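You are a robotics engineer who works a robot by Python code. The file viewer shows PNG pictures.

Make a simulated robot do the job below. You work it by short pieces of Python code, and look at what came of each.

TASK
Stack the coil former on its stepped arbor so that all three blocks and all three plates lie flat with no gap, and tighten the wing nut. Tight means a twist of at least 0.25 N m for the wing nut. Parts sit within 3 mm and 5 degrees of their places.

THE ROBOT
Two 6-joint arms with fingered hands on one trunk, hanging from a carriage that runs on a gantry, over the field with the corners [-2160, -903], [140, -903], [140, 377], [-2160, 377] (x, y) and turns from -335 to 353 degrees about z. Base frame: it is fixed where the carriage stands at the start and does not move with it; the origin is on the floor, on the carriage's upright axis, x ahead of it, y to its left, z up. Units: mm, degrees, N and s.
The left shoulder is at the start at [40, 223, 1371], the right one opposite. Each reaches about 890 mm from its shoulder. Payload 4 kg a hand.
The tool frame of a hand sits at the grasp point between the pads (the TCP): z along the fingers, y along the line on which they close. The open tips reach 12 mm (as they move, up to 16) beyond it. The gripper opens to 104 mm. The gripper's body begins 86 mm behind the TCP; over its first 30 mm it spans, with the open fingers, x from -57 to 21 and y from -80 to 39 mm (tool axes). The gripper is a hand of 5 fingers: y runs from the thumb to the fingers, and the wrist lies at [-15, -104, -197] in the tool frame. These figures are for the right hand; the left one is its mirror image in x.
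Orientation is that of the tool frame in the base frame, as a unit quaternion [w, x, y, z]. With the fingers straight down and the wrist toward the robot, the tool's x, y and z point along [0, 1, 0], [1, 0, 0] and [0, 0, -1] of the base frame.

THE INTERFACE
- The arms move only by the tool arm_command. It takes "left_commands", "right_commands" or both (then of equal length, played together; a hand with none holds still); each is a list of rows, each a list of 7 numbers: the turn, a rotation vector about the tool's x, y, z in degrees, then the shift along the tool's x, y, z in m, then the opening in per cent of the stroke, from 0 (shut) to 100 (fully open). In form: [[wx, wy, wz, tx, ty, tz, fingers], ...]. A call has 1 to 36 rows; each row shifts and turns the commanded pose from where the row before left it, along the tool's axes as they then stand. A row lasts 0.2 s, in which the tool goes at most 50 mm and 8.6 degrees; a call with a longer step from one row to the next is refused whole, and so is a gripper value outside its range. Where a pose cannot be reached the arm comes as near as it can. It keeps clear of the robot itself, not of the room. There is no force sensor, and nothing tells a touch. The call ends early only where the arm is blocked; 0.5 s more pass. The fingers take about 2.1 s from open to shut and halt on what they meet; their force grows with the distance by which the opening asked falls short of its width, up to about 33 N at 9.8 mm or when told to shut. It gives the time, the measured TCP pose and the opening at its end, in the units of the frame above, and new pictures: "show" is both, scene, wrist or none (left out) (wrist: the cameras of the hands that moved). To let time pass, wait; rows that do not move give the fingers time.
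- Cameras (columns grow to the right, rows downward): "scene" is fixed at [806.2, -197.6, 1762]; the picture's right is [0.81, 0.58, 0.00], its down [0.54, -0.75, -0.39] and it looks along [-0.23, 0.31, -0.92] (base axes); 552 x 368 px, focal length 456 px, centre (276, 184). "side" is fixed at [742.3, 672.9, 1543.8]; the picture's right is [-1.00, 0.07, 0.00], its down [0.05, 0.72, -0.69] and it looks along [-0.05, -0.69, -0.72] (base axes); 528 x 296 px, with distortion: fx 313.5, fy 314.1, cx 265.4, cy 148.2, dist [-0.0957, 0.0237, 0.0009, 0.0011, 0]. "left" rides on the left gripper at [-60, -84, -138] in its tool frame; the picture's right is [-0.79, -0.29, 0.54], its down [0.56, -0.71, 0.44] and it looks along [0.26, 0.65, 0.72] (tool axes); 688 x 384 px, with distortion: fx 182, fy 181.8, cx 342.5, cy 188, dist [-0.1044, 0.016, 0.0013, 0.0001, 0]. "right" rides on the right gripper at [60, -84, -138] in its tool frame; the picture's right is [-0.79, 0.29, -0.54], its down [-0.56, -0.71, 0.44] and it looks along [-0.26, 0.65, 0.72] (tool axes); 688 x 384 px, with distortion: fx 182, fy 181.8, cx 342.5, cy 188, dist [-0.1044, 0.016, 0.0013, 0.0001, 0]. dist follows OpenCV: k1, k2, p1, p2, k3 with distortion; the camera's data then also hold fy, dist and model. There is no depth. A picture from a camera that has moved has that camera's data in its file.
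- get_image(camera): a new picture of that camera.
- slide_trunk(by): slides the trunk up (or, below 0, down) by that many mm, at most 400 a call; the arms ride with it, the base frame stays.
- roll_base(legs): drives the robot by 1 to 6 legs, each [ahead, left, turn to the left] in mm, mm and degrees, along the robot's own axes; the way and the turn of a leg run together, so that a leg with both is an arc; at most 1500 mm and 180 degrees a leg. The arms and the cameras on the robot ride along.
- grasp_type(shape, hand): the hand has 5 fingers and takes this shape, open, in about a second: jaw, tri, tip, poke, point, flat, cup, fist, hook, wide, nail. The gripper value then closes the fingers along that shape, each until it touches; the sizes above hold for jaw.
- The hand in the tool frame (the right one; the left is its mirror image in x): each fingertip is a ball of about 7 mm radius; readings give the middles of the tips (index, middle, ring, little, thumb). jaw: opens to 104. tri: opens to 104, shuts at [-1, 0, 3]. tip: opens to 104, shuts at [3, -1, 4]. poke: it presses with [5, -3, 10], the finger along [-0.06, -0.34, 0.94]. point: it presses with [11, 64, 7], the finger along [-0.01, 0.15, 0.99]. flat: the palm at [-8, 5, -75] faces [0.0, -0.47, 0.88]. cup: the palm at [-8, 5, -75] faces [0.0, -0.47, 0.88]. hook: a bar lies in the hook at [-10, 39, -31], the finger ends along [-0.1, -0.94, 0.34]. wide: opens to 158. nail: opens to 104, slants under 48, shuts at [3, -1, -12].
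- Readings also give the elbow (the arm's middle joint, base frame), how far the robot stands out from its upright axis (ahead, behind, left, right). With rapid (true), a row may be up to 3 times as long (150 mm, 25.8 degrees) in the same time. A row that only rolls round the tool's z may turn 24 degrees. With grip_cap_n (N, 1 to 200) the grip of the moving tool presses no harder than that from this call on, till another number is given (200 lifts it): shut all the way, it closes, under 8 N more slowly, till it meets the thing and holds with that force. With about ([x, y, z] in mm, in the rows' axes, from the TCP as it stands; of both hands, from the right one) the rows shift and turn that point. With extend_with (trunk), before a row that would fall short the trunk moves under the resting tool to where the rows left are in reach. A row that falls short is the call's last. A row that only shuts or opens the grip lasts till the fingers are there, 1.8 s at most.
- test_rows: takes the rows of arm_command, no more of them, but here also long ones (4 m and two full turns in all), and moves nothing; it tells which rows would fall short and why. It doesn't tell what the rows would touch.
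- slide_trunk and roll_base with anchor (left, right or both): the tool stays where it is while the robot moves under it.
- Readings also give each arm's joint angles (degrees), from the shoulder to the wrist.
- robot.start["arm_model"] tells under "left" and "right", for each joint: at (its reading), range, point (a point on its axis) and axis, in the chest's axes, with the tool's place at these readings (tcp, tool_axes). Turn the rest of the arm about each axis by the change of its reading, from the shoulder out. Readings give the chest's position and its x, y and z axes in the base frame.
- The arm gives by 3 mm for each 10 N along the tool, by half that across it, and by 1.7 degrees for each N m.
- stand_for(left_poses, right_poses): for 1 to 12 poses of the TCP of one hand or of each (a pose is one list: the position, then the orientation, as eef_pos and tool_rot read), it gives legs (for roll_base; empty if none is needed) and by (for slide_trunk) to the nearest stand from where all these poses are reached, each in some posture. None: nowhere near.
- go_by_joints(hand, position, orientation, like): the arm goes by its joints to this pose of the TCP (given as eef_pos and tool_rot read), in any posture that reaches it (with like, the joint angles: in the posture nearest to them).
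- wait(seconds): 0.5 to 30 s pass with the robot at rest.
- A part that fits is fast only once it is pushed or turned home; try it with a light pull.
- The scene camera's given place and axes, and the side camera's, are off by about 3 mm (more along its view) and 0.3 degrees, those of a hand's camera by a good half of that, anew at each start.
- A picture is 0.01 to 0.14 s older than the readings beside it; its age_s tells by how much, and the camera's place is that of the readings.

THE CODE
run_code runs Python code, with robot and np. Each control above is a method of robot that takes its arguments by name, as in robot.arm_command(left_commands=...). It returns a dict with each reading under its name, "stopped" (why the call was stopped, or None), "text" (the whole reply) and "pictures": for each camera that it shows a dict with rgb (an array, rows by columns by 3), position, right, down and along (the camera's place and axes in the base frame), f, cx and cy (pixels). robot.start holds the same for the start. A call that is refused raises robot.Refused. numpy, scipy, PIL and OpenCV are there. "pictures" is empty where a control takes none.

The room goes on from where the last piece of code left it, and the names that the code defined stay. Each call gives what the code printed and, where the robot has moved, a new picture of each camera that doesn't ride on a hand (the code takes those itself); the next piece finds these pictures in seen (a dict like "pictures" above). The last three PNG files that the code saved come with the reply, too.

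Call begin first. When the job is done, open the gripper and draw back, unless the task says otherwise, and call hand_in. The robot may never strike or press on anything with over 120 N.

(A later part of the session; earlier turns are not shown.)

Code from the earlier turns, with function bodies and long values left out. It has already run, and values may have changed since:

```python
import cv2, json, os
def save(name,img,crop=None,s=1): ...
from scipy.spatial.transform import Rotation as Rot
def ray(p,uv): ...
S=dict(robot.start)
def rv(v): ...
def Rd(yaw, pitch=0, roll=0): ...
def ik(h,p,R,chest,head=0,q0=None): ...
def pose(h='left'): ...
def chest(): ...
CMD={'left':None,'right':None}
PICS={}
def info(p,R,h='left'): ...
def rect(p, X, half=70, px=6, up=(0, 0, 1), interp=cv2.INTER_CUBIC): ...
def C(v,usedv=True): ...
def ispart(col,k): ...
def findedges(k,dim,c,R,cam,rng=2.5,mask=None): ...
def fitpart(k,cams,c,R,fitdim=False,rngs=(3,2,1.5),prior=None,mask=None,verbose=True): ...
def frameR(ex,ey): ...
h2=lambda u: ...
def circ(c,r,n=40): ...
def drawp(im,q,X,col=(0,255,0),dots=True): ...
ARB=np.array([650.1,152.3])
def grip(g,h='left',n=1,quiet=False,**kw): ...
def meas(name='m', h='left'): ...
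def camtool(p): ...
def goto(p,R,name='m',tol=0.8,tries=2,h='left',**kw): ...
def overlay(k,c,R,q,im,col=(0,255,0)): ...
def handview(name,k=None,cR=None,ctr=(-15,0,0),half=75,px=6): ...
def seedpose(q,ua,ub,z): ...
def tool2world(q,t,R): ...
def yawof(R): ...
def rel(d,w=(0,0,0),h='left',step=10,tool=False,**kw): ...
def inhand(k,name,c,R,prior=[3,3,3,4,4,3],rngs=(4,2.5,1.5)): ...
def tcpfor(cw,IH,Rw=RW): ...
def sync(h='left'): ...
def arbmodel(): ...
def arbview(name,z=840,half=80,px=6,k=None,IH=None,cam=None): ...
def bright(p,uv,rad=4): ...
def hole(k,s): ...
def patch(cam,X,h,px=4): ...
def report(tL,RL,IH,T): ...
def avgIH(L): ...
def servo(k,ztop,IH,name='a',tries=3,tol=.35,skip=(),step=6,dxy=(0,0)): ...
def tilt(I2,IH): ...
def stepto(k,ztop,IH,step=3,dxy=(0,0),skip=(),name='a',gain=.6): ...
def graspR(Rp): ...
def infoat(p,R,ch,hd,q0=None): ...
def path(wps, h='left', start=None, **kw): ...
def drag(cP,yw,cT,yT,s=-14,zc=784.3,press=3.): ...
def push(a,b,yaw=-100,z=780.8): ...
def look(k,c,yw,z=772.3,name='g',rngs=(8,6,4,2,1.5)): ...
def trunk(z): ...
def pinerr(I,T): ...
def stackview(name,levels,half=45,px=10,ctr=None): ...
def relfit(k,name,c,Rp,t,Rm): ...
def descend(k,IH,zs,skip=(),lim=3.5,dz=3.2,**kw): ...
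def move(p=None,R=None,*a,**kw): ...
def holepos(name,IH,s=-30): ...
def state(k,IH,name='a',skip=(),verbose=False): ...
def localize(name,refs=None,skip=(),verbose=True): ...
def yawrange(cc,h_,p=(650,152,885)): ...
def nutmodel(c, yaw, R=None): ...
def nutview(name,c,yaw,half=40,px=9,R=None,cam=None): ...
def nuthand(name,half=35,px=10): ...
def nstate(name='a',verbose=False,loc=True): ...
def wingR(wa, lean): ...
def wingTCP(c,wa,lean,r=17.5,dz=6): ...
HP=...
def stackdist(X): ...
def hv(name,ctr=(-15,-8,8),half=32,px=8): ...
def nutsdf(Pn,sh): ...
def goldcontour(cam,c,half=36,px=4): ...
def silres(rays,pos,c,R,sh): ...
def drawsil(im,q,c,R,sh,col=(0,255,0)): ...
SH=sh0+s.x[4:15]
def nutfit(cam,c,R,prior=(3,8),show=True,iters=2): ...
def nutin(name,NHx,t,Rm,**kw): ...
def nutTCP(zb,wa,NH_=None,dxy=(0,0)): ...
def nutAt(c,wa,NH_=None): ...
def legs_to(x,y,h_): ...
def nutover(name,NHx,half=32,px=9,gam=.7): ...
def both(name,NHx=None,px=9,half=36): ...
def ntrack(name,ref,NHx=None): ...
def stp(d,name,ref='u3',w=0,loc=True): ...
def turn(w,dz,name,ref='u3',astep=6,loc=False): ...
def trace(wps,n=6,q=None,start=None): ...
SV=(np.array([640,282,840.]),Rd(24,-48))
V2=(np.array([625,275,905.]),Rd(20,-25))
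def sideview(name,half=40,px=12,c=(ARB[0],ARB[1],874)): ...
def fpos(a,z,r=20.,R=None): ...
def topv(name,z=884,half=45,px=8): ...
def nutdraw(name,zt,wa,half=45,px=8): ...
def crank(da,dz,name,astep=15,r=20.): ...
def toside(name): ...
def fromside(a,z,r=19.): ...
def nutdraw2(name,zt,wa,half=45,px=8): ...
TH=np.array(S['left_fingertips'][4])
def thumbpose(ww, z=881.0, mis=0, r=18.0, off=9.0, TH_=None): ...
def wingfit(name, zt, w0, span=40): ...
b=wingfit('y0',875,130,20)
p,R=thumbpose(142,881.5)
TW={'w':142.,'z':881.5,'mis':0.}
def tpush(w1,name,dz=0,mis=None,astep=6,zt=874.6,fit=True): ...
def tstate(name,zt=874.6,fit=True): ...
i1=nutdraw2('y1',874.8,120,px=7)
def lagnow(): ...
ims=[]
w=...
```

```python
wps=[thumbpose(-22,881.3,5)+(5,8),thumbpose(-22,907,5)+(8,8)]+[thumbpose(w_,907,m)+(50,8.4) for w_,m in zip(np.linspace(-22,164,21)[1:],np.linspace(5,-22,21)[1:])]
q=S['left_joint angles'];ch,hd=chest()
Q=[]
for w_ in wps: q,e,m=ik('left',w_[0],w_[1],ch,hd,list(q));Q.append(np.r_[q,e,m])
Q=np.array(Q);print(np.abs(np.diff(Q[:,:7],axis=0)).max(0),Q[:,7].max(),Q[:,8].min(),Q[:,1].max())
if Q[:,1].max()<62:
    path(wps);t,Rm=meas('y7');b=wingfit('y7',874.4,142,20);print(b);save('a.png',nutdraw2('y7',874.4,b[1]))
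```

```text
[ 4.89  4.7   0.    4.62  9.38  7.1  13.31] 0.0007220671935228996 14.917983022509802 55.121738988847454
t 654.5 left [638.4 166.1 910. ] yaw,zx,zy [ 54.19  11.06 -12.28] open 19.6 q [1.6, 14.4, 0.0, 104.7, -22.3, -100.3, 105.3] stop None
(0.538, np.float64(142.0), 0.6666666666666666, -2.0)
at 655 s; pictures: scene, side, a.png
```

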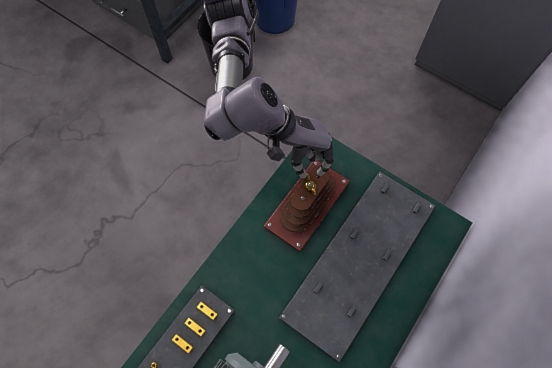

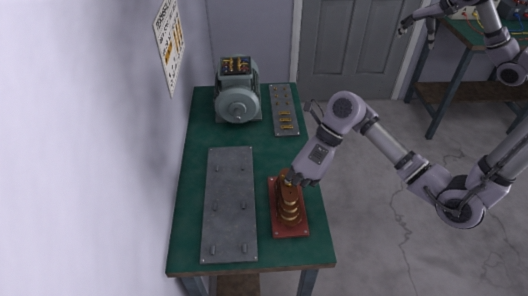

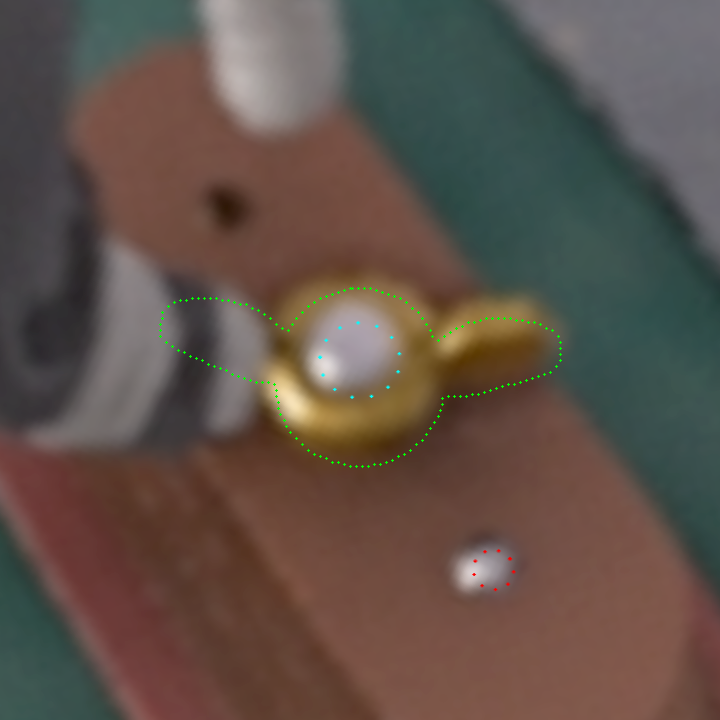

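```python
p,R=thumbpose(164,881.,-22);move(p,R,step=4);TW.update(w=164.,z=881.,mis=-22.)
tstate('z0',fit=False);ims=[nutdraw2('z0',874.3,142,px=4)]
for k,(w1,m) in enumerate([(140,-5),(128,0),(116,0),(104,0),(92,0)]):
    w=tpush(w1,'z%d'%(1+k),mis=m);ims.append(nutdraw2('z%d'%(1+k),874.3,w,px=4))
    l=lagnow()
    if l[0]+l[1]<-3.5: break
ims+=[ims[0]*0]*(6-len(ims))
save('a.png',np.vstack([np.hstack(ims[:3]),np.hstack(ims[3:])]))
```

```text
t 656.9 left [640.7 165.1 881.5] yaw,zx,zy [ 54.13  10.84 -11.86] open 19.6 q [1.3, 13.3, 0.0, 99.9, -23.1, -95.9, 106.7] stop None
z0 cmd w 164 thumb says -198.0 r 19.6 z 879.3 arm off (tool) [-0.3  0.7  0.9] [0.3 0.3 0.7] rot [-0.04  0.2   0.08] thumb [  0.4 -18.9   3.5] open 19.6 fit [   0.   -197.95]
t 658.6 left [643.3 171.4 882.3] yaw,zx,zy [ 47.29   9.38 -13.08] open 21.4 q [-1.8, 16.3, 0.0, 102.8, -19.4, -92.4, 102.6] stop None
z1 cmd w 140 thumb says 141.8 r 20.5 z 880.0 arm off (tool) [-0.2  0.2  0.5] [-0.2 -0.1  0.5] rot [-0.15  0.22 -0.14] thumb [  0.5 -19.7   3.2] open 21.8 fit [  0.68 139.8   -0.33  -2.33]
t 659.9 left [646.  172.7 881.5] yaw,zx,zy [ 40.1    7.38 -14.27] open 21.8 q [-4.1, 18.8, 0.0, 104.7, -15.8, -88.5, 98.2] stop None
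z2 cmd w 128 thumb says 131.9 r 19.7 z 879.2 arm off (tool) [-1.  -2.1  1.1] [-1.2 -2.3  1.8] rot [ 0.15  0.22 -0.05] thumb [  0.3 -18.    3.9] open 18.7 fit [  0.68 127.93   0.33  -1.67]
t 661.3 left [650.  173.4 881.4] yaw,zx,zy [ 28.33   4.58 -15.42] open 20.8 q [-7.7, 23.8, 0.0, 107.1, -9.0, -81.5, 91.1] stop None
z3 cmd w 116 thumb says 116.2 r 19.8 z 879.1 arm off (tool) [-0.1 -0.9  1.6] [-0.2 -0.7  1.5] rot [-0.07  0.34 -0.12] thumb [  0.1 -18.1   3.1] open 20.8 fit [  0.68 114.23  -0.33  -1.67]
t 662.6 left [653.5 172.9 880.4] yaw,zx,zy [ 16.18   1.03 -16.12] open 20.9 q [-11.0, 29.6, 0.0, 108.3, -0.7, -73.8, 84.0] stop None
z4 cmd w 104 thumb says 108.4 r 19.8 z 879.4 arm off (tool) [ 0.3 -1.2  2.1] [ 0.2 -1.5  2.3] rot [ 0.32  0.28 -0.03] thumb [ -1.1 -19.    2.7] open 20.9 fit [  0.67 106.36  -0.33  -1.33]
t 663.9 left [657.7 172.7 879.7] yaw,zx,zy [  4.46  -2.44 -16.13] open 21.7 q [-13.4, 35.3, 0.0, 108.4, 7.8, -66.2, 76.3] stop None
z5 cmd w 92 thumb says 97.6 r 20.3 z 879.0 arm off (tool) [ 0.9 -1.6  2.4] [ 1.2 -1.8  2.4] rot [ 0.33  0.06 -0.48] thumb [ -1.1 -19.    2.7] open 20.8 fit [ 0.66 95.58 -0.67 -1.  ]
at 664 s; pictures: scene, side, a.png
```

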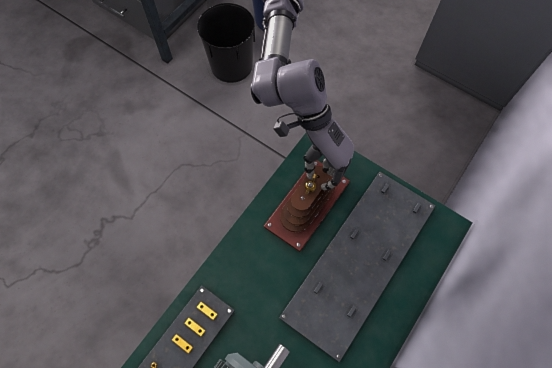

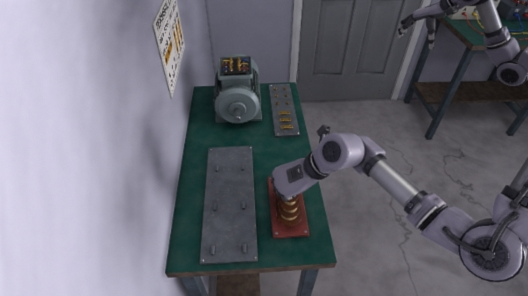

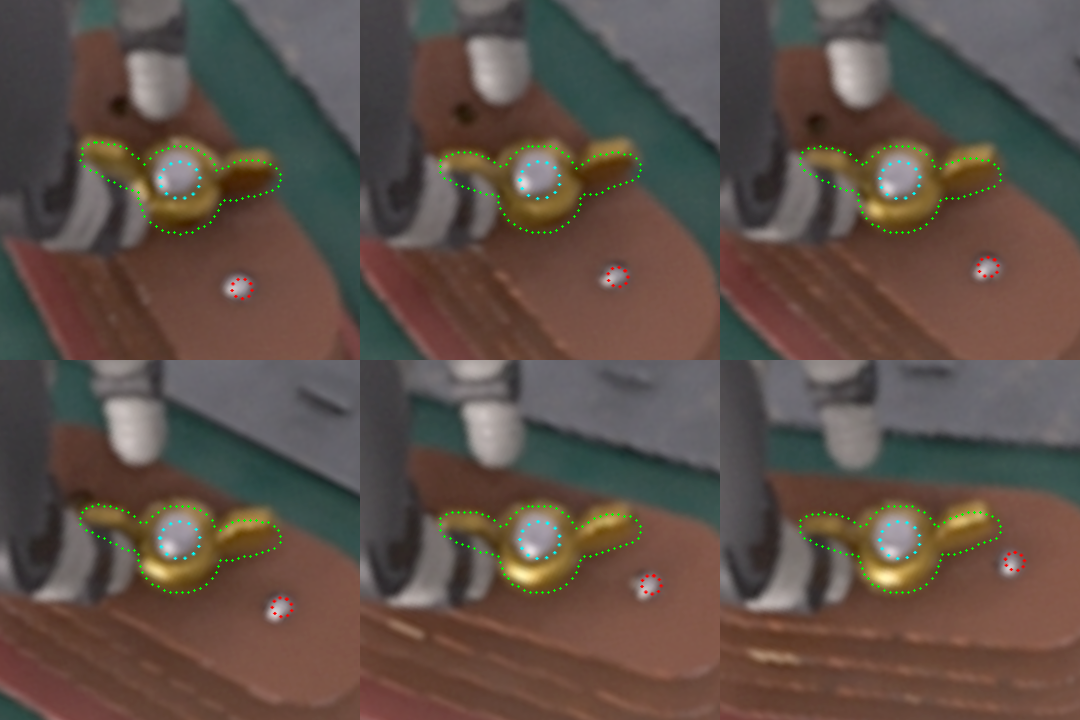

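```python
ims=[]
for k,w1 in enumerate([80,68,56,44,32,20]):
    w=tpush(w1,'z%d'%(6+k),dz=1 if k==0 else 0);ims.append(nutdraw2('z%d'%(6+k),874.3,w,px=4))
    l=lagnow()
    if l[0]+l[1]<-3.5: break
ims+=[ims[0]*0]*(6-len(ims))
save('a.png',np.vstack([np.hstack(ims[:3]),np.hstack(ims[3:])]))
```

```text
t 665.3 left [660.1 170.6 881. ] yaw,zx,zy [ -7.83  -5.79 -15.24] open 21.2 q [-15.2, 41.1, 0.0, 107.8, 17.7, -58.6, 66.2] stop None
z6 cmd w 80 thumb says 88.3 r 20.4 z 880.0 arm off (tool) [ 0.5 -2.5  2.6] [ 1.  -3.2  2.4] rot [ 0.34  0.1  -0.15] thumb [ -1.1 -19.    2.7] open 21.2 fit [ 0.65 86.34  0.33 -1.33]
t 666.6 left [664.3 168.6 880.9] yaw,zx,zy [-19.68  -8.75 -13.7 ] open 20.6 q [-15.3, 45.6, 0.0, 106.0, 28.9, -52.3, 53.1] stop None
z7 cmd w 68 thumb says 79.1 r 21.3 z 880.5 arm off (tool) [ 0.8 -3.5  2. ] [ 1.7 -3.   2.2] rot [ 0.28  0.08 -0.08] thumb [ -1.1 -19.    2.7] open 19.6 fit [ 0.66 75.1  -0.67 -1.  ]
t 667.8 left [665.2 164.4 882.4] yaw,zx,zy [-31.85 -11.49 -11.7 ] open 20.6 q [-13.7, 48.8, 0.0, 103.5, 41.9, -49.2, 36.5] stop None
z8 cmd w 56 thumb says 69.4 r 20.6 z 880.8 arm off (tool) [-0.5 -4.   2.1] [-0.6 -4.3  1.6] rot [ 0.24 -0.06 -0.11] thumb [ -1.1 -19.    2.7] open 20.6 fit [ 0.66 67.43  0.67 -1.  ]
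at 668 s; pictures: scene, side, a.png
```

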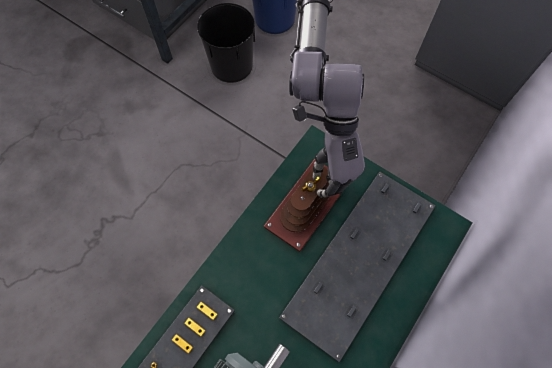

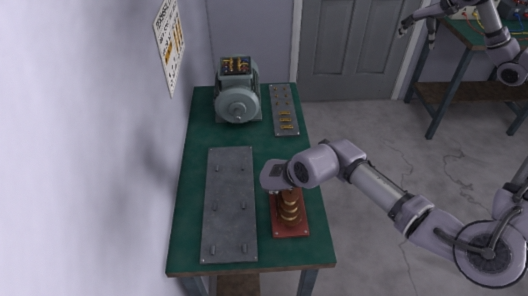

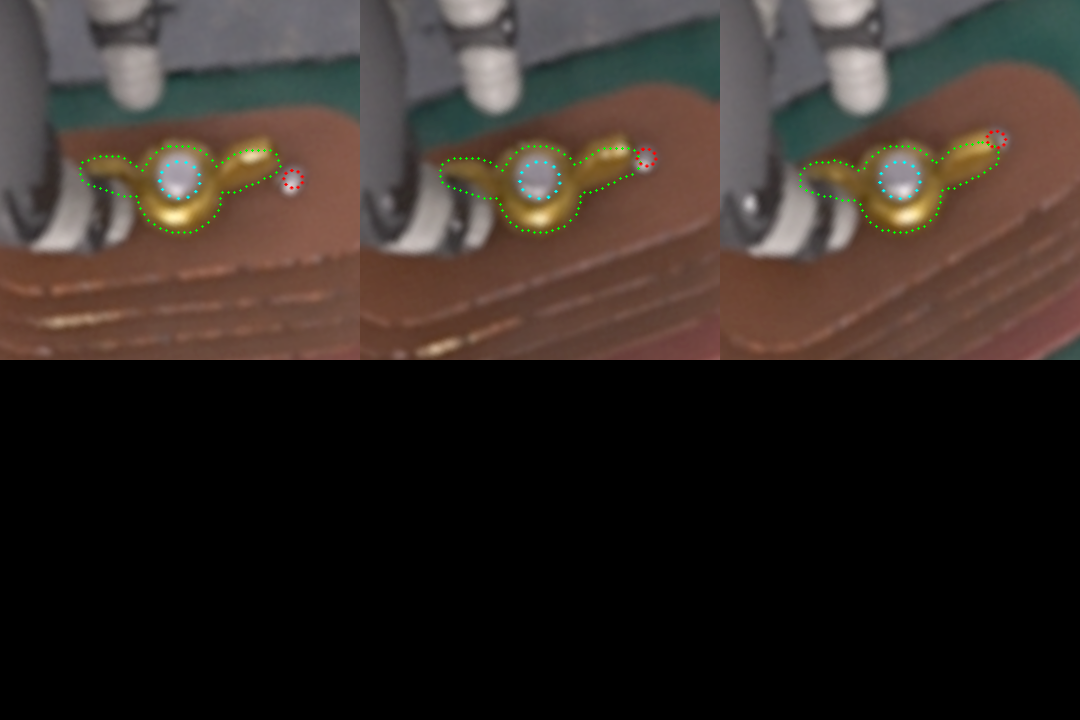

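```python
def avgoff(n=3):
    p,R=CMD['left'];o=[]
    for i in range(n):
        t,Rm=meas('m');o+=[R.T@(t-p),R.T@(pose()[0]-p)]
    return np.mean(o,0)
o1=avgoff(2);grip(42);o2=avgoff(2);print('loaded',o1,'free',o2,'diff',o2-o1)
b=wingfit('m',874.3,68,16);print(b);PICS['z9']=PICS['m'];save('a.png',nutdraw2('z9',874.3,b[1]))
```

```text
42 open 43.3 [[-7.8, 28.4, 4.3], [10.1, -4.2, -47.2], [26.9, -7.5, -55.4], [41.4, -10.3, -62.3], [0.5, -28.9, 3.0]] [670.0, 164.0, 882.3] None
loaded [-0.61 -4.25  1.96] free [ 1.34 -0.05  0.62] diff [ 1.96  4.19 -1.35]
(0.713, np.float64(70.0), -1.0, -1.0)
at 671 s; pictures: scene, side, a.png
```

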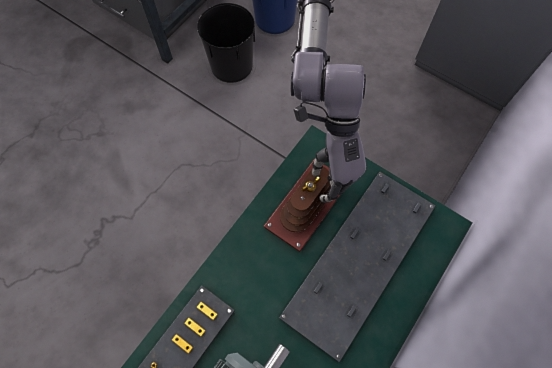

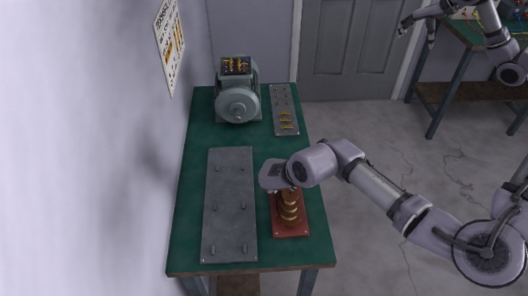

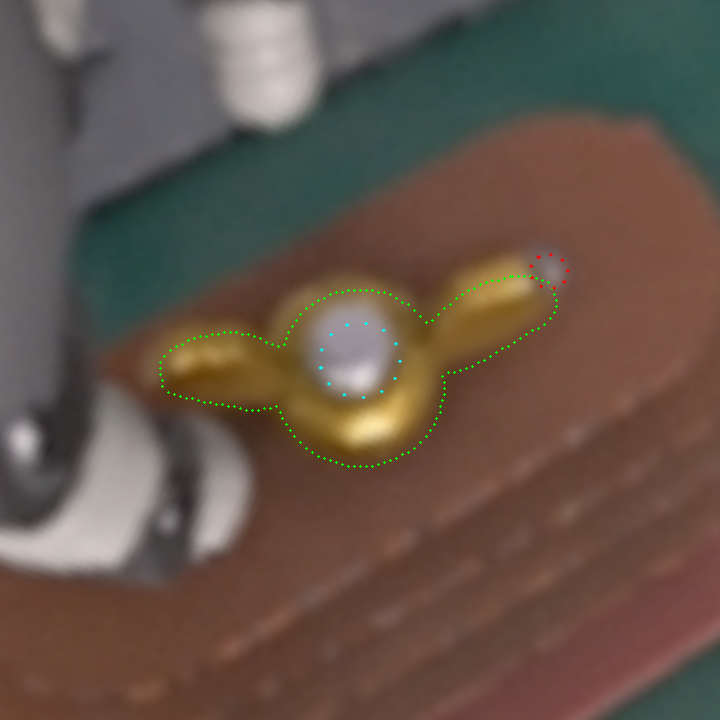

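```python
ims=[]
for cap in (10,16,22):
    grip(8,grip_cap_n=cap);o=avgoff(2);PICS['k%d'%cap]=PICS['m'];w=tstate('k%d'%cap);print('cap',cap,'deflection',(o-o2).round(2));ims.append(nutdraw2('k%d'%cap,874.3,70,px=5))
save('a.png',np.hstack(ims))
```

```text
8 open 17.4 [[-6.4, 3.1, -0.1], [9.8, -3.7, -59.3], [27.2, -4.0, -65.4], [42.6, -7.2, -71.6], [-0.2, -18.8, 2.2]] [666.2, 165.4, 880.6] None
k10 cmd w 56 thumb says 66.9 r 22.8 z 880.7 arm off (tool) [ 1.4 -3.9  1.9] [ 1.2 -3.9  2.9] rot [ 0.43 -0.11 -0.18] thumb [ -0.2 -18.8   2.2] open 17.4 fit [ 0.68 64.93  0.33 -1.  ]
cap 10 deflection [-0.03 -3.82  1.79]
8 open 13.0 [[-5.1, -0.6, -1.0], [9.8, -3.7, -59.3], [27.2, -4.0, -65.4], [42.6, -7.2, -71.6], [0.1, -14.5, 1.7]] [666.0, 165.6, 880.4] None
k16 cmd w 56 thumb says 54.4 r 21.5 z 880.9 arm off (tool) [ 1.7 -3.8  1.7] [ 1.5 -3.9  2.7] rot [ 0.52  0.04 -0.17] thumb [  0.1 -14.5   1.7] open 12.5 fit [ 0.63 58.41  0.67 -0.33]
cap 16 deflection [ 0.17 -3.64  1.51]
8 open 11.7 [[-5.6, -0.9, -0.7], [9.8, -3.7, -59.3], [27.2, -4.0, -65.4], [42.6, -7.2, -71.6], [0.3, -14.7, 2.7]] [666.6, 165.6, 881.0] None
k22 cmd w 56 thumb says 53.3 r 21.6 z 879.9 arm off (tool) [ 1.9 -3.8  1.6] [ 1.6 -3.8  2.7] rot [ 0.53  0.04 -0.17] thumb [  0.5 -14.    2.7] open 11.7 fit [ 0.63 59.27  1.   -0.33]
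cap 22 deflection [ 0.23 -3.82  1.66]
at 685 s; pictures: scene, side, a.png
```

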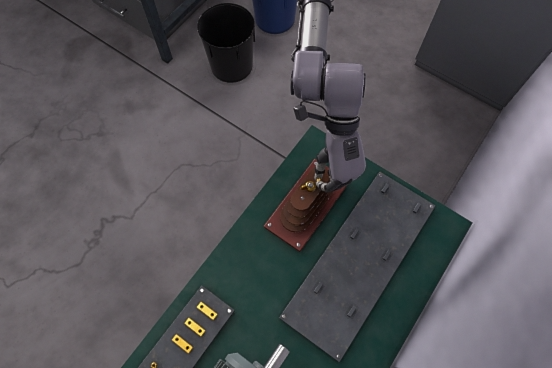

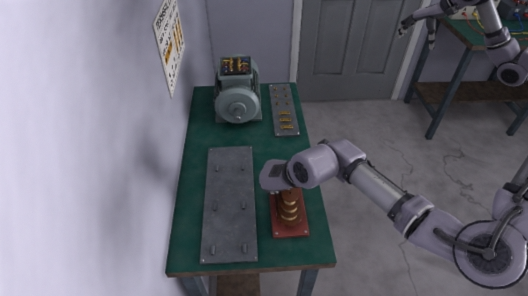

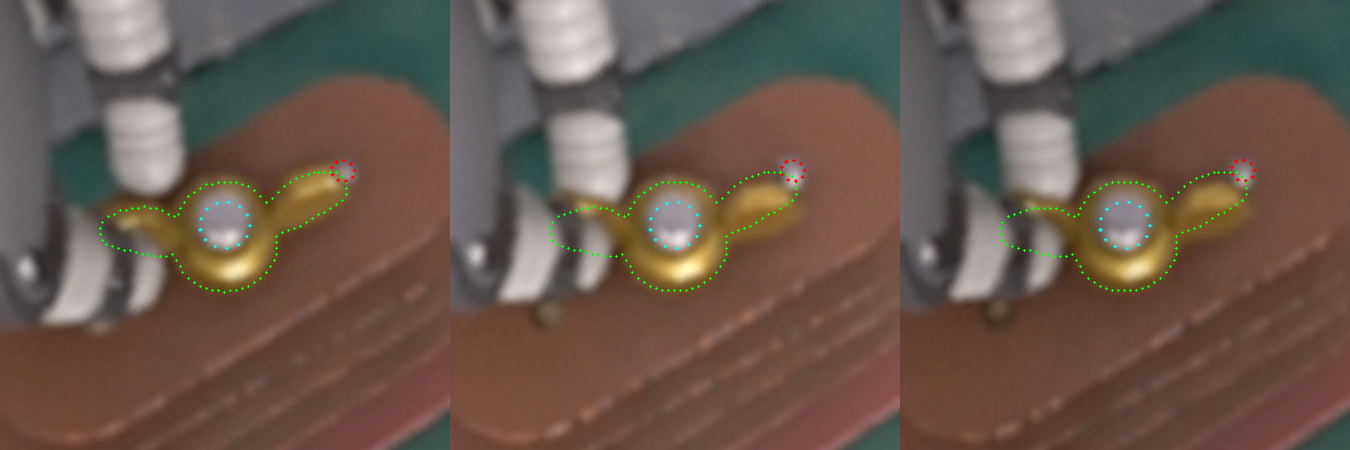

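```python
grip(21,grip_cap_n=40);print((avgoff(1)-o2).round(2))
ims=[]
for k,w1 in enumerate([44,32,20,8,-4]):
    w=tpush(w1,'zz%d'%k);ims.append(nutdraw2('zz%d'%k,874.3,w,px=4))
    l=lagnow()
    if l[0]+l[1]<-6.5: break
ims+=[ims[0]*0]*(6-len(ims))
save('a.png',np.vstack([np.hstack(ims[:3]),np.hstack(ims[3:])]))
```

```text
21 open 20.9 [[-6.8, 4.0, 0.0], [9.8, -3.7, -59.3], [27.2, -4.0, -65.4], [42.6, -7.2, -71.6], [-0.1, -19.9, 1.7]] [669.5, 164.4, 882.4] None
[ 0.16 -0.56  0.17]
t 687.8 left [671.6 160.1 882.2] yaw,zx,zy [-43.88 -13.73  -8.87] open 20.8 q [-9.6, 50.2, 0.0, 99.5, 55.7, -50.7, 17.0] stop None
zz0 cmd w 44 thumb says 56.9 r 22.8 z 879.9 arm off (tool) [ 1.5 -1.   1.6] [ 1.7 -1.1  1. ] rot [ 0.44 -0.03 -0.19] thumb [ -0.4 -22.3   3.5] open 20.4 fit [ 0.69 56.95  0.33 -1.67]
t 689.2 left [669.3 156.8 882.2] yaw,zx,zy [-55.95 -15.3   -6.02] open 22.1 q [-4.6, 50.2, 0.0, 94.9, 67.2, -55.6, -1.7] stop None
zz1 cmd w 32 thumb says 51.0 r 23.3 z 881.1 arm off (tool) [-0.3 -4.5  2.1] [-0.4 -4.1  2. ] rot [ 0.19 -0.26  0.09] thumb [  0.1 -20.9   2.1] open 21.7 fit [ 0.68 50.96  0.33 -1.  ]
t 690.7 left [669.9 153.6 881.8] yaw,zx,zy [-68.03 -16.47  -2.65] open 19.0 q [2.1, 48.3, 0.0, 88.9, 73.8, -64.6, -18.4] stop None
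zz2 cmd w 20 thumb says 34.4 r 22.4 z 880.2 arm off (tool) [-0.1 -4.   2.2] [ 0.1 -4.3  1.9] rot [ 0.54 -0.29  0.08] thumb [  0.3 -19.7   2.9] open 18.6 fit [ 0.69 36.41  0.67 -2.  ]
t 691.9 left [670.  149.8 880.2] yaw,zx,zy [-79.97 -16.48   0.78] open 19.1 q [9.2, 45.4, 0.0, 82.2, 76.0, -74.5, -32.9] stop None
zz3 cmd w 8 thumb says 25.0 r 21.6 z 880.3 arm off (tool) [ 0.5 -4.4  3.4] [ 0.4 -4.8  3.7] rot [ 0.39 -0.1   0.11] thumb [ -1.7 -19.9   1.9] open 19.8 fit [ 0.71 27.    1.   -1.33]
t 693.3 left [667.8 147.4 880.3] yaw,zx,zy [-91.71 -16.28   4.13] open 19.1 q [15.8, 42.3, 0.0, 75.6, 75.6, -84.3, -45.6] stop None
zz4 cmd w -4 thumb says 19.1 r 22.3 z 880.5 arm off (tool) [-0.3 -6.4  3.6] [-0.1 -6.4  4. ] rot [ 0.31 -0.38 -0.19] thumb [ -1.7 -19.9   1.9] open 19.1 fit [ 0.72 17.14  0.33 -1.33]
at 694 s; pictures: scene, side, a.png
```

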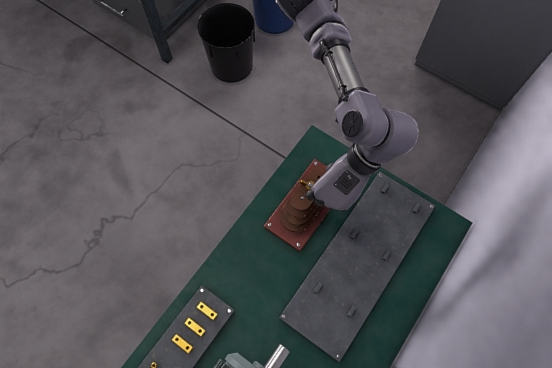

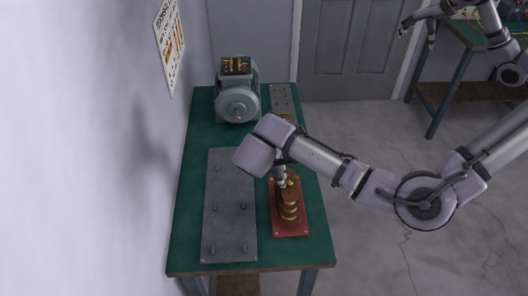

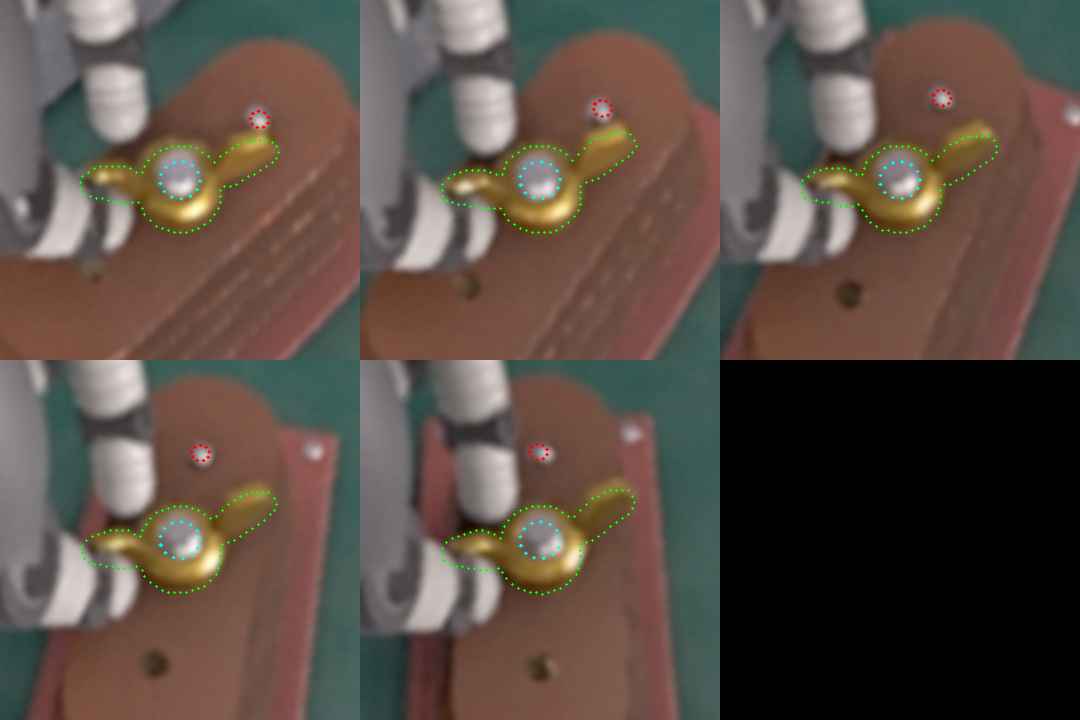

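```python
t,Rm=meas('m');ix=t+Rm@np.array(S['left_fingertips'][0]);print('index r',np.hypot(*(ix[:2]-ARB[:2])),ix[2])
o1=avgoff(1);grip(55);o2=avgoff(1);print('loaded',o1,'free',o2,'diff',o2-o1)
b=wingfit('m',874.3,18,16);print(b);PICS['f0']=PICS['m'];W0=b[1]
TH55=np.array(S['left_fingertips'][4]);print(S['left_fingertips'])
p,R=thumbpose(W0+8,882.,mis=-8,TH_=TH55);ix=p+R@np.array(S['left_fingertips'][0]);print('index then',ix,'sd',stackdist(p+HP@R.T).min());info(p,R)
save('a.png',nutdraw2('f0',874.3,W0))
```

```text
index r 14.028911357658016 882.1285582328408
55 open 56.4 [[-9.2, 35.1, 4.2], [9.3, -4.5, -47.2], [26.1, -6.5, -54.8], [42.8, -10.0, -62.2], [0.2, -36.8, 2.8]] [669.5, 141.4, 883.3] None
loaded [-0.41 -6.37  3.86] free [ 0.35 -0.09  0.25] diff [ 0.76  6.28 -3.61]
(0.748, np.float64(20.0), 0.3333333333333333, -1.6666666666666667)
[[-9.2, 35.1, 4.2], [9.3, -4.5, -47.2], [26.1, -6.5, -54.8], [42.8, -10.0, -62.2], [0.2, -36.8, 2.8]]
index then [680.11  98.6  878.93] sd 5.395595985693114
q [  5.85  45.21   0.    87.22  70.45 -66.9  -18.3 ] 0.0 48.1 elbow [ 439.21  426.85 1101.12] wrist [ 705.04  246.95 1073.89] cam [ 629.91  196.75 1036.51]
at 697 s; pictures: scene, side, a.png
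```

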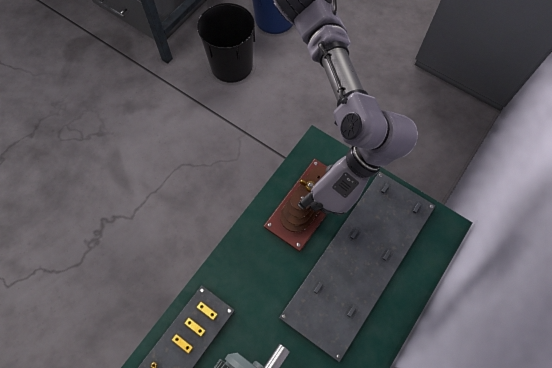

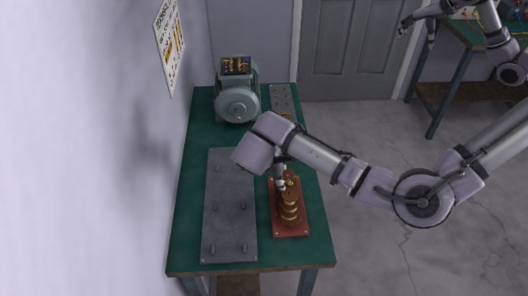

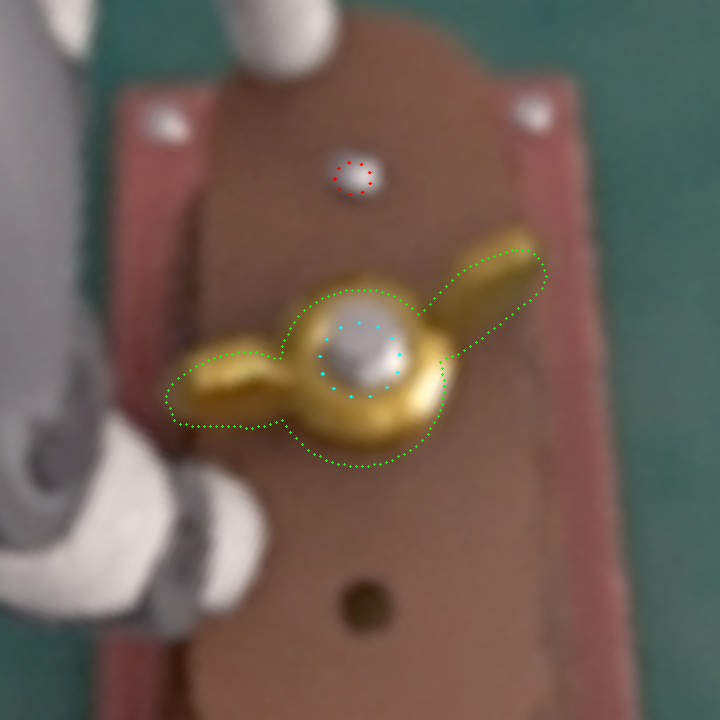

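```python
move(p,R,step=4,astep=4);TW.update(w=W0+8,z=882.,mis=-8.)
o2=avgoff(1);tstate('f1');ims=[nutdraw2('f1',874.3,W0,px=4)]
for cap in (5,10,15,20):
    grip(28,grip_cap_n=cap);w=tstate('g%d'%cap);o=(CMD['left'][1].T@(pose()[0]-CMD['left'][0]));print('   cap',cap,'deflection',(o-o2).round(2),'index',S['left_fingertips'][0]);ims.append(nutdraw2('g%d'%cap,874.3,W0,px=4))
    if (o-o2)[1]<-6.5: break
ims+=[ims[0]*0]*(6-len(ims))
save('a.png',np.vstack([np.hstack(ims[:3]),np.hstack(ims[3:])]))
```

```text
t 698.6 left [677.3 134.2 881.6] yaw,zx,zy [-68.02 -16.1   -2.7 ] open 56.7 q [6.2, 45.0, 0.0, 86.6, 70.3, -67.1, -18.9] stop None
f1 cmd w 28 thumb says 24.2 r 19.7 z 880.9 arm off (tool) [0.6 0.9 0.7] [0.8 0.8 0.9] rot [0.16 0.16 0.24] thumb [ -0.1 -36.4   3.2] open 56.7 fit [ 0.71 18.15  1.   -0.67]
28 open 39.1 [[-7.2, 20.2, 3.1], [9.3, -2.7, -57.6], [27.1, -5.2, -64.1], [43.4, -7.6, -69.3], [-0.2, -32.6, 2.3]] [675.9, 137.2, 881.8] None
g5 cmd w 28 thumb says 19.0 r 19.0 z 881.6 arm off (tool) [ 0.5 -1.4  0.9] [ 0.9 -2.3  0.7] rot [0.39 0.14 0.18] thumb [ -0.2 -32.6   2.3] open 39.1 fit [ 0.7  17.01  1.33 -1.33]
   cap 5 deflection [ 0.15 -3.15 -0.1 ] index [-7.2, 20.2, 3.1]
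28 open 33.8 [[-7.2, 12.3, 1.0], [9.9, -3.3, -57.6], [26.6, -4.0, -65.4], [43.2, -7.2, -70.4], [0.3, -29.8, 2.5]] [676.4, 139.5, 881.2] None
g10 cmd w 28 thumb says 16.9 r 19.5 z 879.6 arm off (tool) [ 1.8 -3.   0.5] [ 2.5 -3.3  1.1] rot [0.47 0.23 0.15] thumb [ -0.1 -30.2   4.4] open 31.2 fit [ 0.69 16.89  0.33 -1.67]
   cap 10 deflection [ 1.82 -4.11  0.31] index [-6.6, 18.7, 3.3]
28 open 31.5 [[-7.5, 20.5, 4.1], [10.3, -4.5, -46.7], [26.4, -7.6, -55.4], [42.0, -9.7, -61.8], [-0.2, -29.1, 3.9]] [677.0, 138.4, 882.8] None
g15 cmd w 28 thumb says 10.4 r 17.8 z 880.0 arm off (tool) [ 0.9 -4.9  1.2] [ 1.4 -4.6  1.6] rot [0.77 0.12 0.02] thumb [ -0.4 -26.6   3.6] open 30.7 fit [ 0.69 16.42  1.67 -2.  ]
   cap 15 deflection [ 0.7  -5.36  0.81] index [-7.5, 20.5, 4.1]
28 open 30.2 [[-7.5, 20.5, 4.1], [10.3, -4.5, -46.7], [26.4, -7.6, -55.4], [42.0, -9.7, -61.8], [0.2, -25.5, 2.7]] [674.3, 141.7, 881.6] None
g20 cmd w 28 thumb says 13.6 r 18.8 z 880.8 arm off (tool) [ 1.5 -7.8  1.3] [ 1.3 -7.6  1.2] rot [0.9  0.11 0.03] thumb [ -0.4 -24.6   2.6] open 29.3 fit [ 0.69 13.58  1.   -1.33]
   cap 20 deflection [ 0.62 -8.4   0.4 ] index [-7.5, 20.5, 4.1]
at 711 s; pictures: scene, side, a.png
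```

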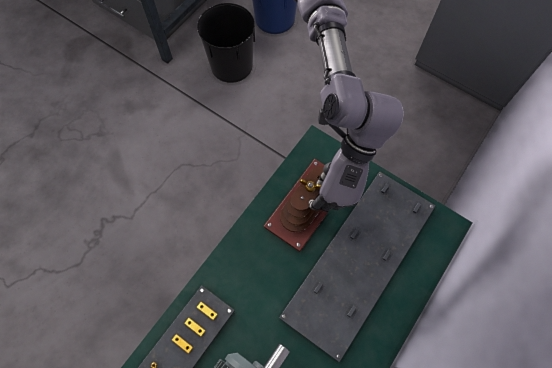

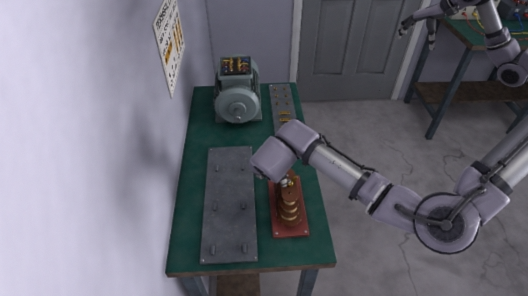

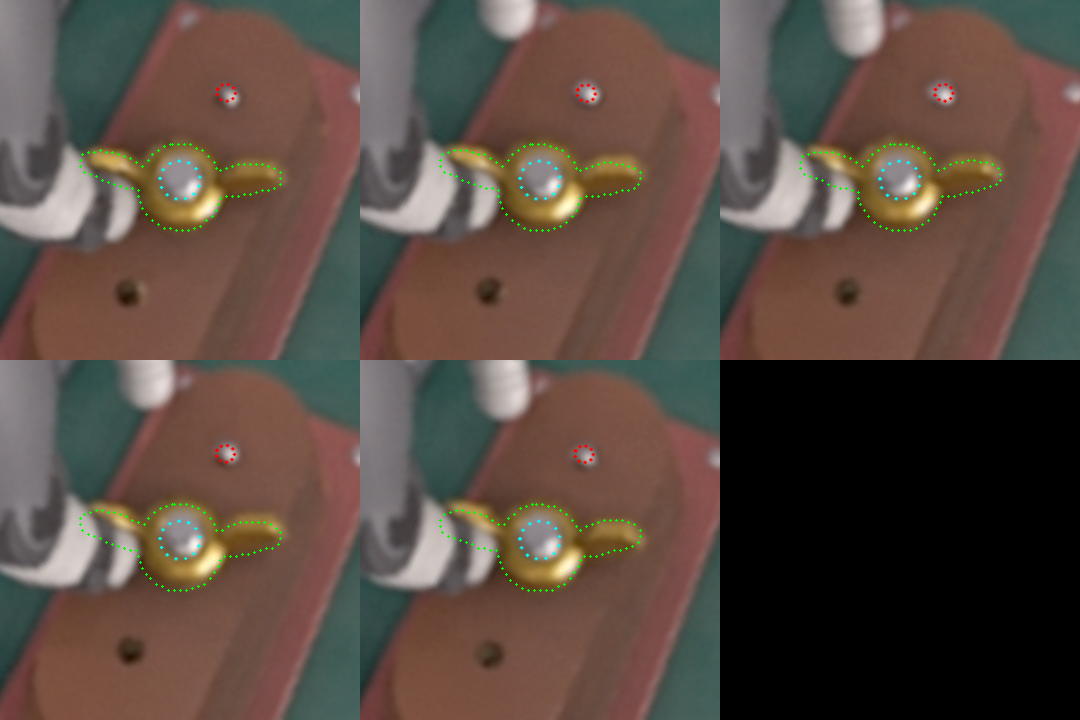

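```python
grip(17,grip_cap_n=26);w=tstate('g26');o=avgoff(1);print('deflection',(o-o2).round(2),'index',S['left_fingertips'][0]);i1=nutdraw2('g26',874.3,w,px=7)
grip(58);o=avgoff(1);PICS['f2']=PICS['m'];print('free',(o-o2).round(2));b=wingfit('f2',874.3,10,20);print(b)
save('a.png',np.hstack([i1,nutdraw2('f2',874.3,b[1],px=7)]))
```

```text
17 open 15.6 [[-5.5, 8.3, 2.2], [9.8, -2.9, -54.7], [27.0, -7.8, -63.5], [41.1, -9.5, -67.1], [0.3, -24.0, 4.2]] [676.4, 138.5, 881.8] None
g26 cmd w 28 thumb says 1.7 r 18.9 z 880.3 arm off (tool) [ 2.  -3.  -0.3] [ 2.1 -3.5 -1. ] rot [0.64 0.17 0.18] thumb [  0.1 -25.5   4.1] open 19.0 fit [ 0.69  3.68  0.33 -1.33]
deflection [ 1.29 -5.72 -1.01] index [-7.0, 15.3, 3.8]
58 open 59.7 [[-9.5, 36.1, 4.0], [10.0, -3.9, -47.5], [25.4, -6.2, -54.9], [41.9, -10.7, -61.9], [0.0, -37.7, 2.7]] [677.5, 134.6, 882.2] None
free [ 0.4  -0.19 -0.84]
(0.71, np.float64(6.0), -0.6666666666666666, -1.0)
at 716 s; pictures: scene, side, a.png
```

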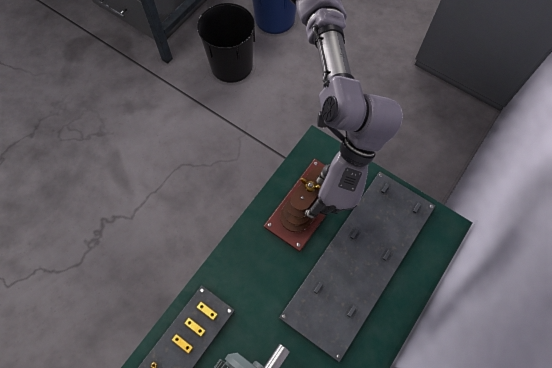

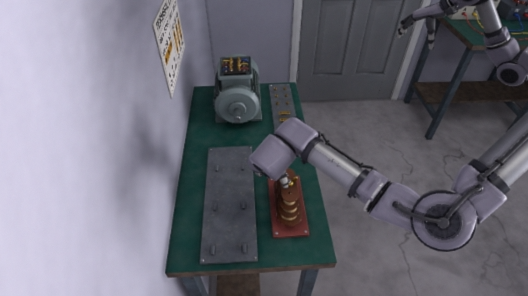

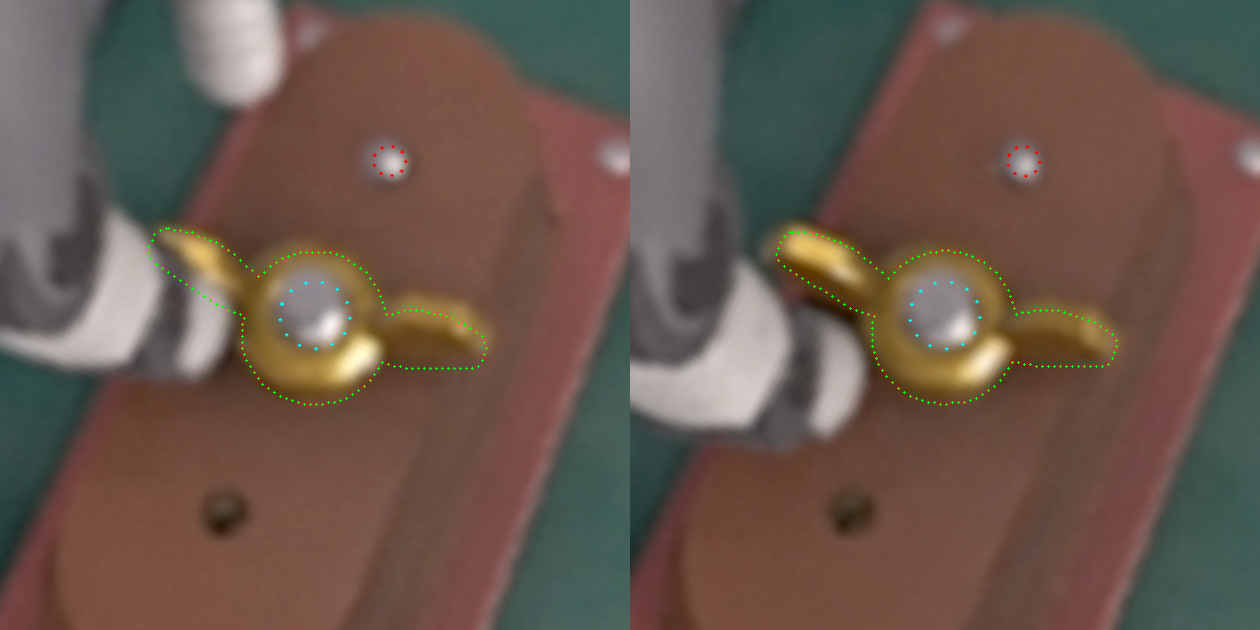

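```python
grip(45,grip_cap_n=200);TH45=np.array(S['left_fingertips'][4]);print(TH45)
def lpush(ww,d,name):
    mis=max(0,-22-ww)
    p,R=thumbpose(ww,882.,mis=mis,r=18.,off=9-d,TH_=TH45);move(p,R,step=2,astep=3,quiet=True);TW.update(w=ww,z=882.,mis=mis)
    t,Rm=meas(name);th=np.array(S['left_fingertips'][4]);X=t+Rm@th-[ARB[0],ARB[1],0];r=np.hypot(X[0],X[1]);w=np.degrees(np.arctan2(X[1],X[0])-np.arcsin(9/r))
    b=wingfit(name,874.3,round(w),12);n=rv([0,0,b[1]])@np.array([0,1,0.]);e=(t+pose()[0])/2-p
    print(name,'d',d,'wing %.1f (thumb %.1f) lever %.1f z %.1f'%(b[1],w,np.sqrt(r*r-81),X[2]),'defl normal %.1f'%(e@n),'tool',(R.T@e).round(1),'thumb',th,'rot',np.degrees(Rot.from_matrix(R.T@Rm).as_rotvec()).round(2),S['stopped'])
    return b[1],e@n
w=5.;ims=[]
for k,d in enumerate((-2,3,6,8,9,10)):
    w,df=lpush(w,d,'h%d'%k);ims.append(nutdraw2('h%d'%k,874.3,w,px=4))
    if df>8.5: break
ims+=[ims[0]*0]*(6-len(ims))
save('a.png',np.vstack([np.hstack(ims[:3]),np.hstack(ims[3:])]))
```

```text
45 open 46.9 [[-7.9, 29.1, 3.9], [9.9, -3.7, -47.0], [25.4, -6.2, -54.9], [41.9, -10.7, -61.9], [0.4, -32.6, 3.2]] [677.6, 134.7, 882.3] None
[  0.4 -32.6   3.2]
h0 d -2 wing 4.0 (thumb 10.1) lever 17.1 z 881.7 defl normal -0.2 tool [-1.5  0.1  0.7] thumb [  0.4 -32.6   3.2] rot [-0.12  0.21 -0.22] None
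h1 d 3 wing 5.0 (thumb 2.8) lever 17.0 z 882.3 defl normal 1.3 tool [ 0.4 -1.3  0.6] thumb [ -0.6 -34.1   2.9] rot [ 0.31 -0.04 -0.13] None
h2 d 6 wing 3.0 (thumb 1.4) lever 18.7 z 882.3 defl normal 3.4 tool [ 0.5 -3.4  0.8] thumb [  1.4 -34.2   2.4] rot [ 0.32 -0.22  0.41] None
h3 d 8 wing 3.0 (thumb -3.0) lever 16.3 z 882.2 defl normal 3.2 tool [-0.6 -3.2  1.2] thumb [  0.6 -35.6   2.7] rot [ 0.34  0.09 -0.3 ] None
h4 d 9 wing -7.0 (thumb -10.8) lever 16.9 z 883.5 defl normal 2.8 tool [ 0.5 -2.8 -0.7] thumb [  0.4 -34.5   2.7] rot [ 0.28 -0.02 -0.43] None
h5 d 10 wing -20.0 (thumb -22.3) lever 16.8 z 882.1 defl normal 2.5 tool [ 0.6 -2.5  0.3] thumb [  0.3 -35.5   2.9] rot [-0.2   0.09  0.16] None
at 727 s; pictures: scene, side, a.png
```

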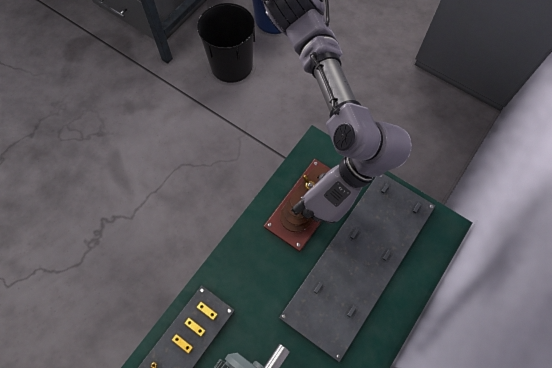

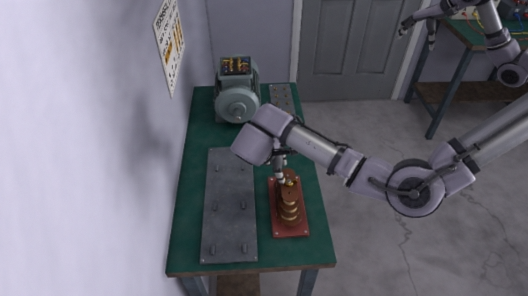

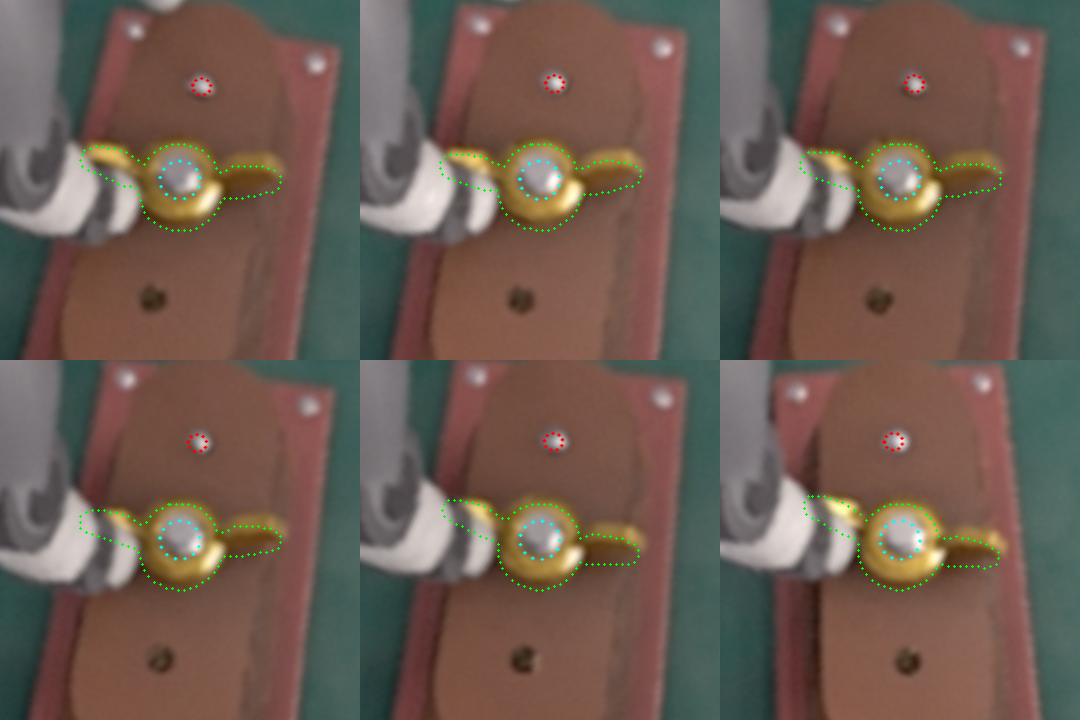

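```python
def thumbaway(w):
    mis=max(0,-22-w)
    wps=[thumbpose(w,882.,mis,18,15,TH45)+(4,4),thumbpose(w,909.,mis,18,15,TH45)+(8,4)]
    n=int(np.ceil((100-w-mis)/8))
    wps+=[thumbpose(w_,909,m_,18,15,TH45)+(50,8.4) for w_,m_ in zip(np.linspace(w,100,n+1)[1:],np.linspace(mis,0,n+1)[1:])]
    q=S['left_joint angles'];ch,hd=chest();Q=[]
    for w_ in wps: q,e,m=ik('left',w_[0],w_[1],ch,hd,list(q));Q.append(np.r_[q,e,m])
    Q=np.array(Q);print(Q[:,7].max(),Q[:,8].min(),Q[:,1].max());assert Q[:,1].max()<65
    path(wps)
thumbaway(-20.)
path([(np.array([635,225,925.]),Rd(15,-5),15,6),(V2[0],V2[1],15,5),(SV[0],SV[1],12,5)])
t,Rm=meas('w4')
save('a.png',np.hstack([sideview(n,half=35,px=10)[0] for n in ('w3','w4')]));save('b.png',PICS['w4']['rgb'],None,2)
```

```text
6.653351596650979e-13 16.304994268265503 52.577593447324176
t 732.0 left [664.  163.9 912.7] yaw,zx,zy [ 11.87   0.29 -17.81] open 47.0 q [-10.7, 34.8, 0.0, 111.6, 5.2, -73.9, 83.1] stop None
t 735.6 left [642.2 269.  839.4] yaw,zx,zy [24.87 43.01 16.36] open 47.0 q [-15.2, 13.1, 0.0, 77.0, -80.1, -69.9, 119.0] stop None
at 736 s; pictures: scene, side, a.png, b.png
```

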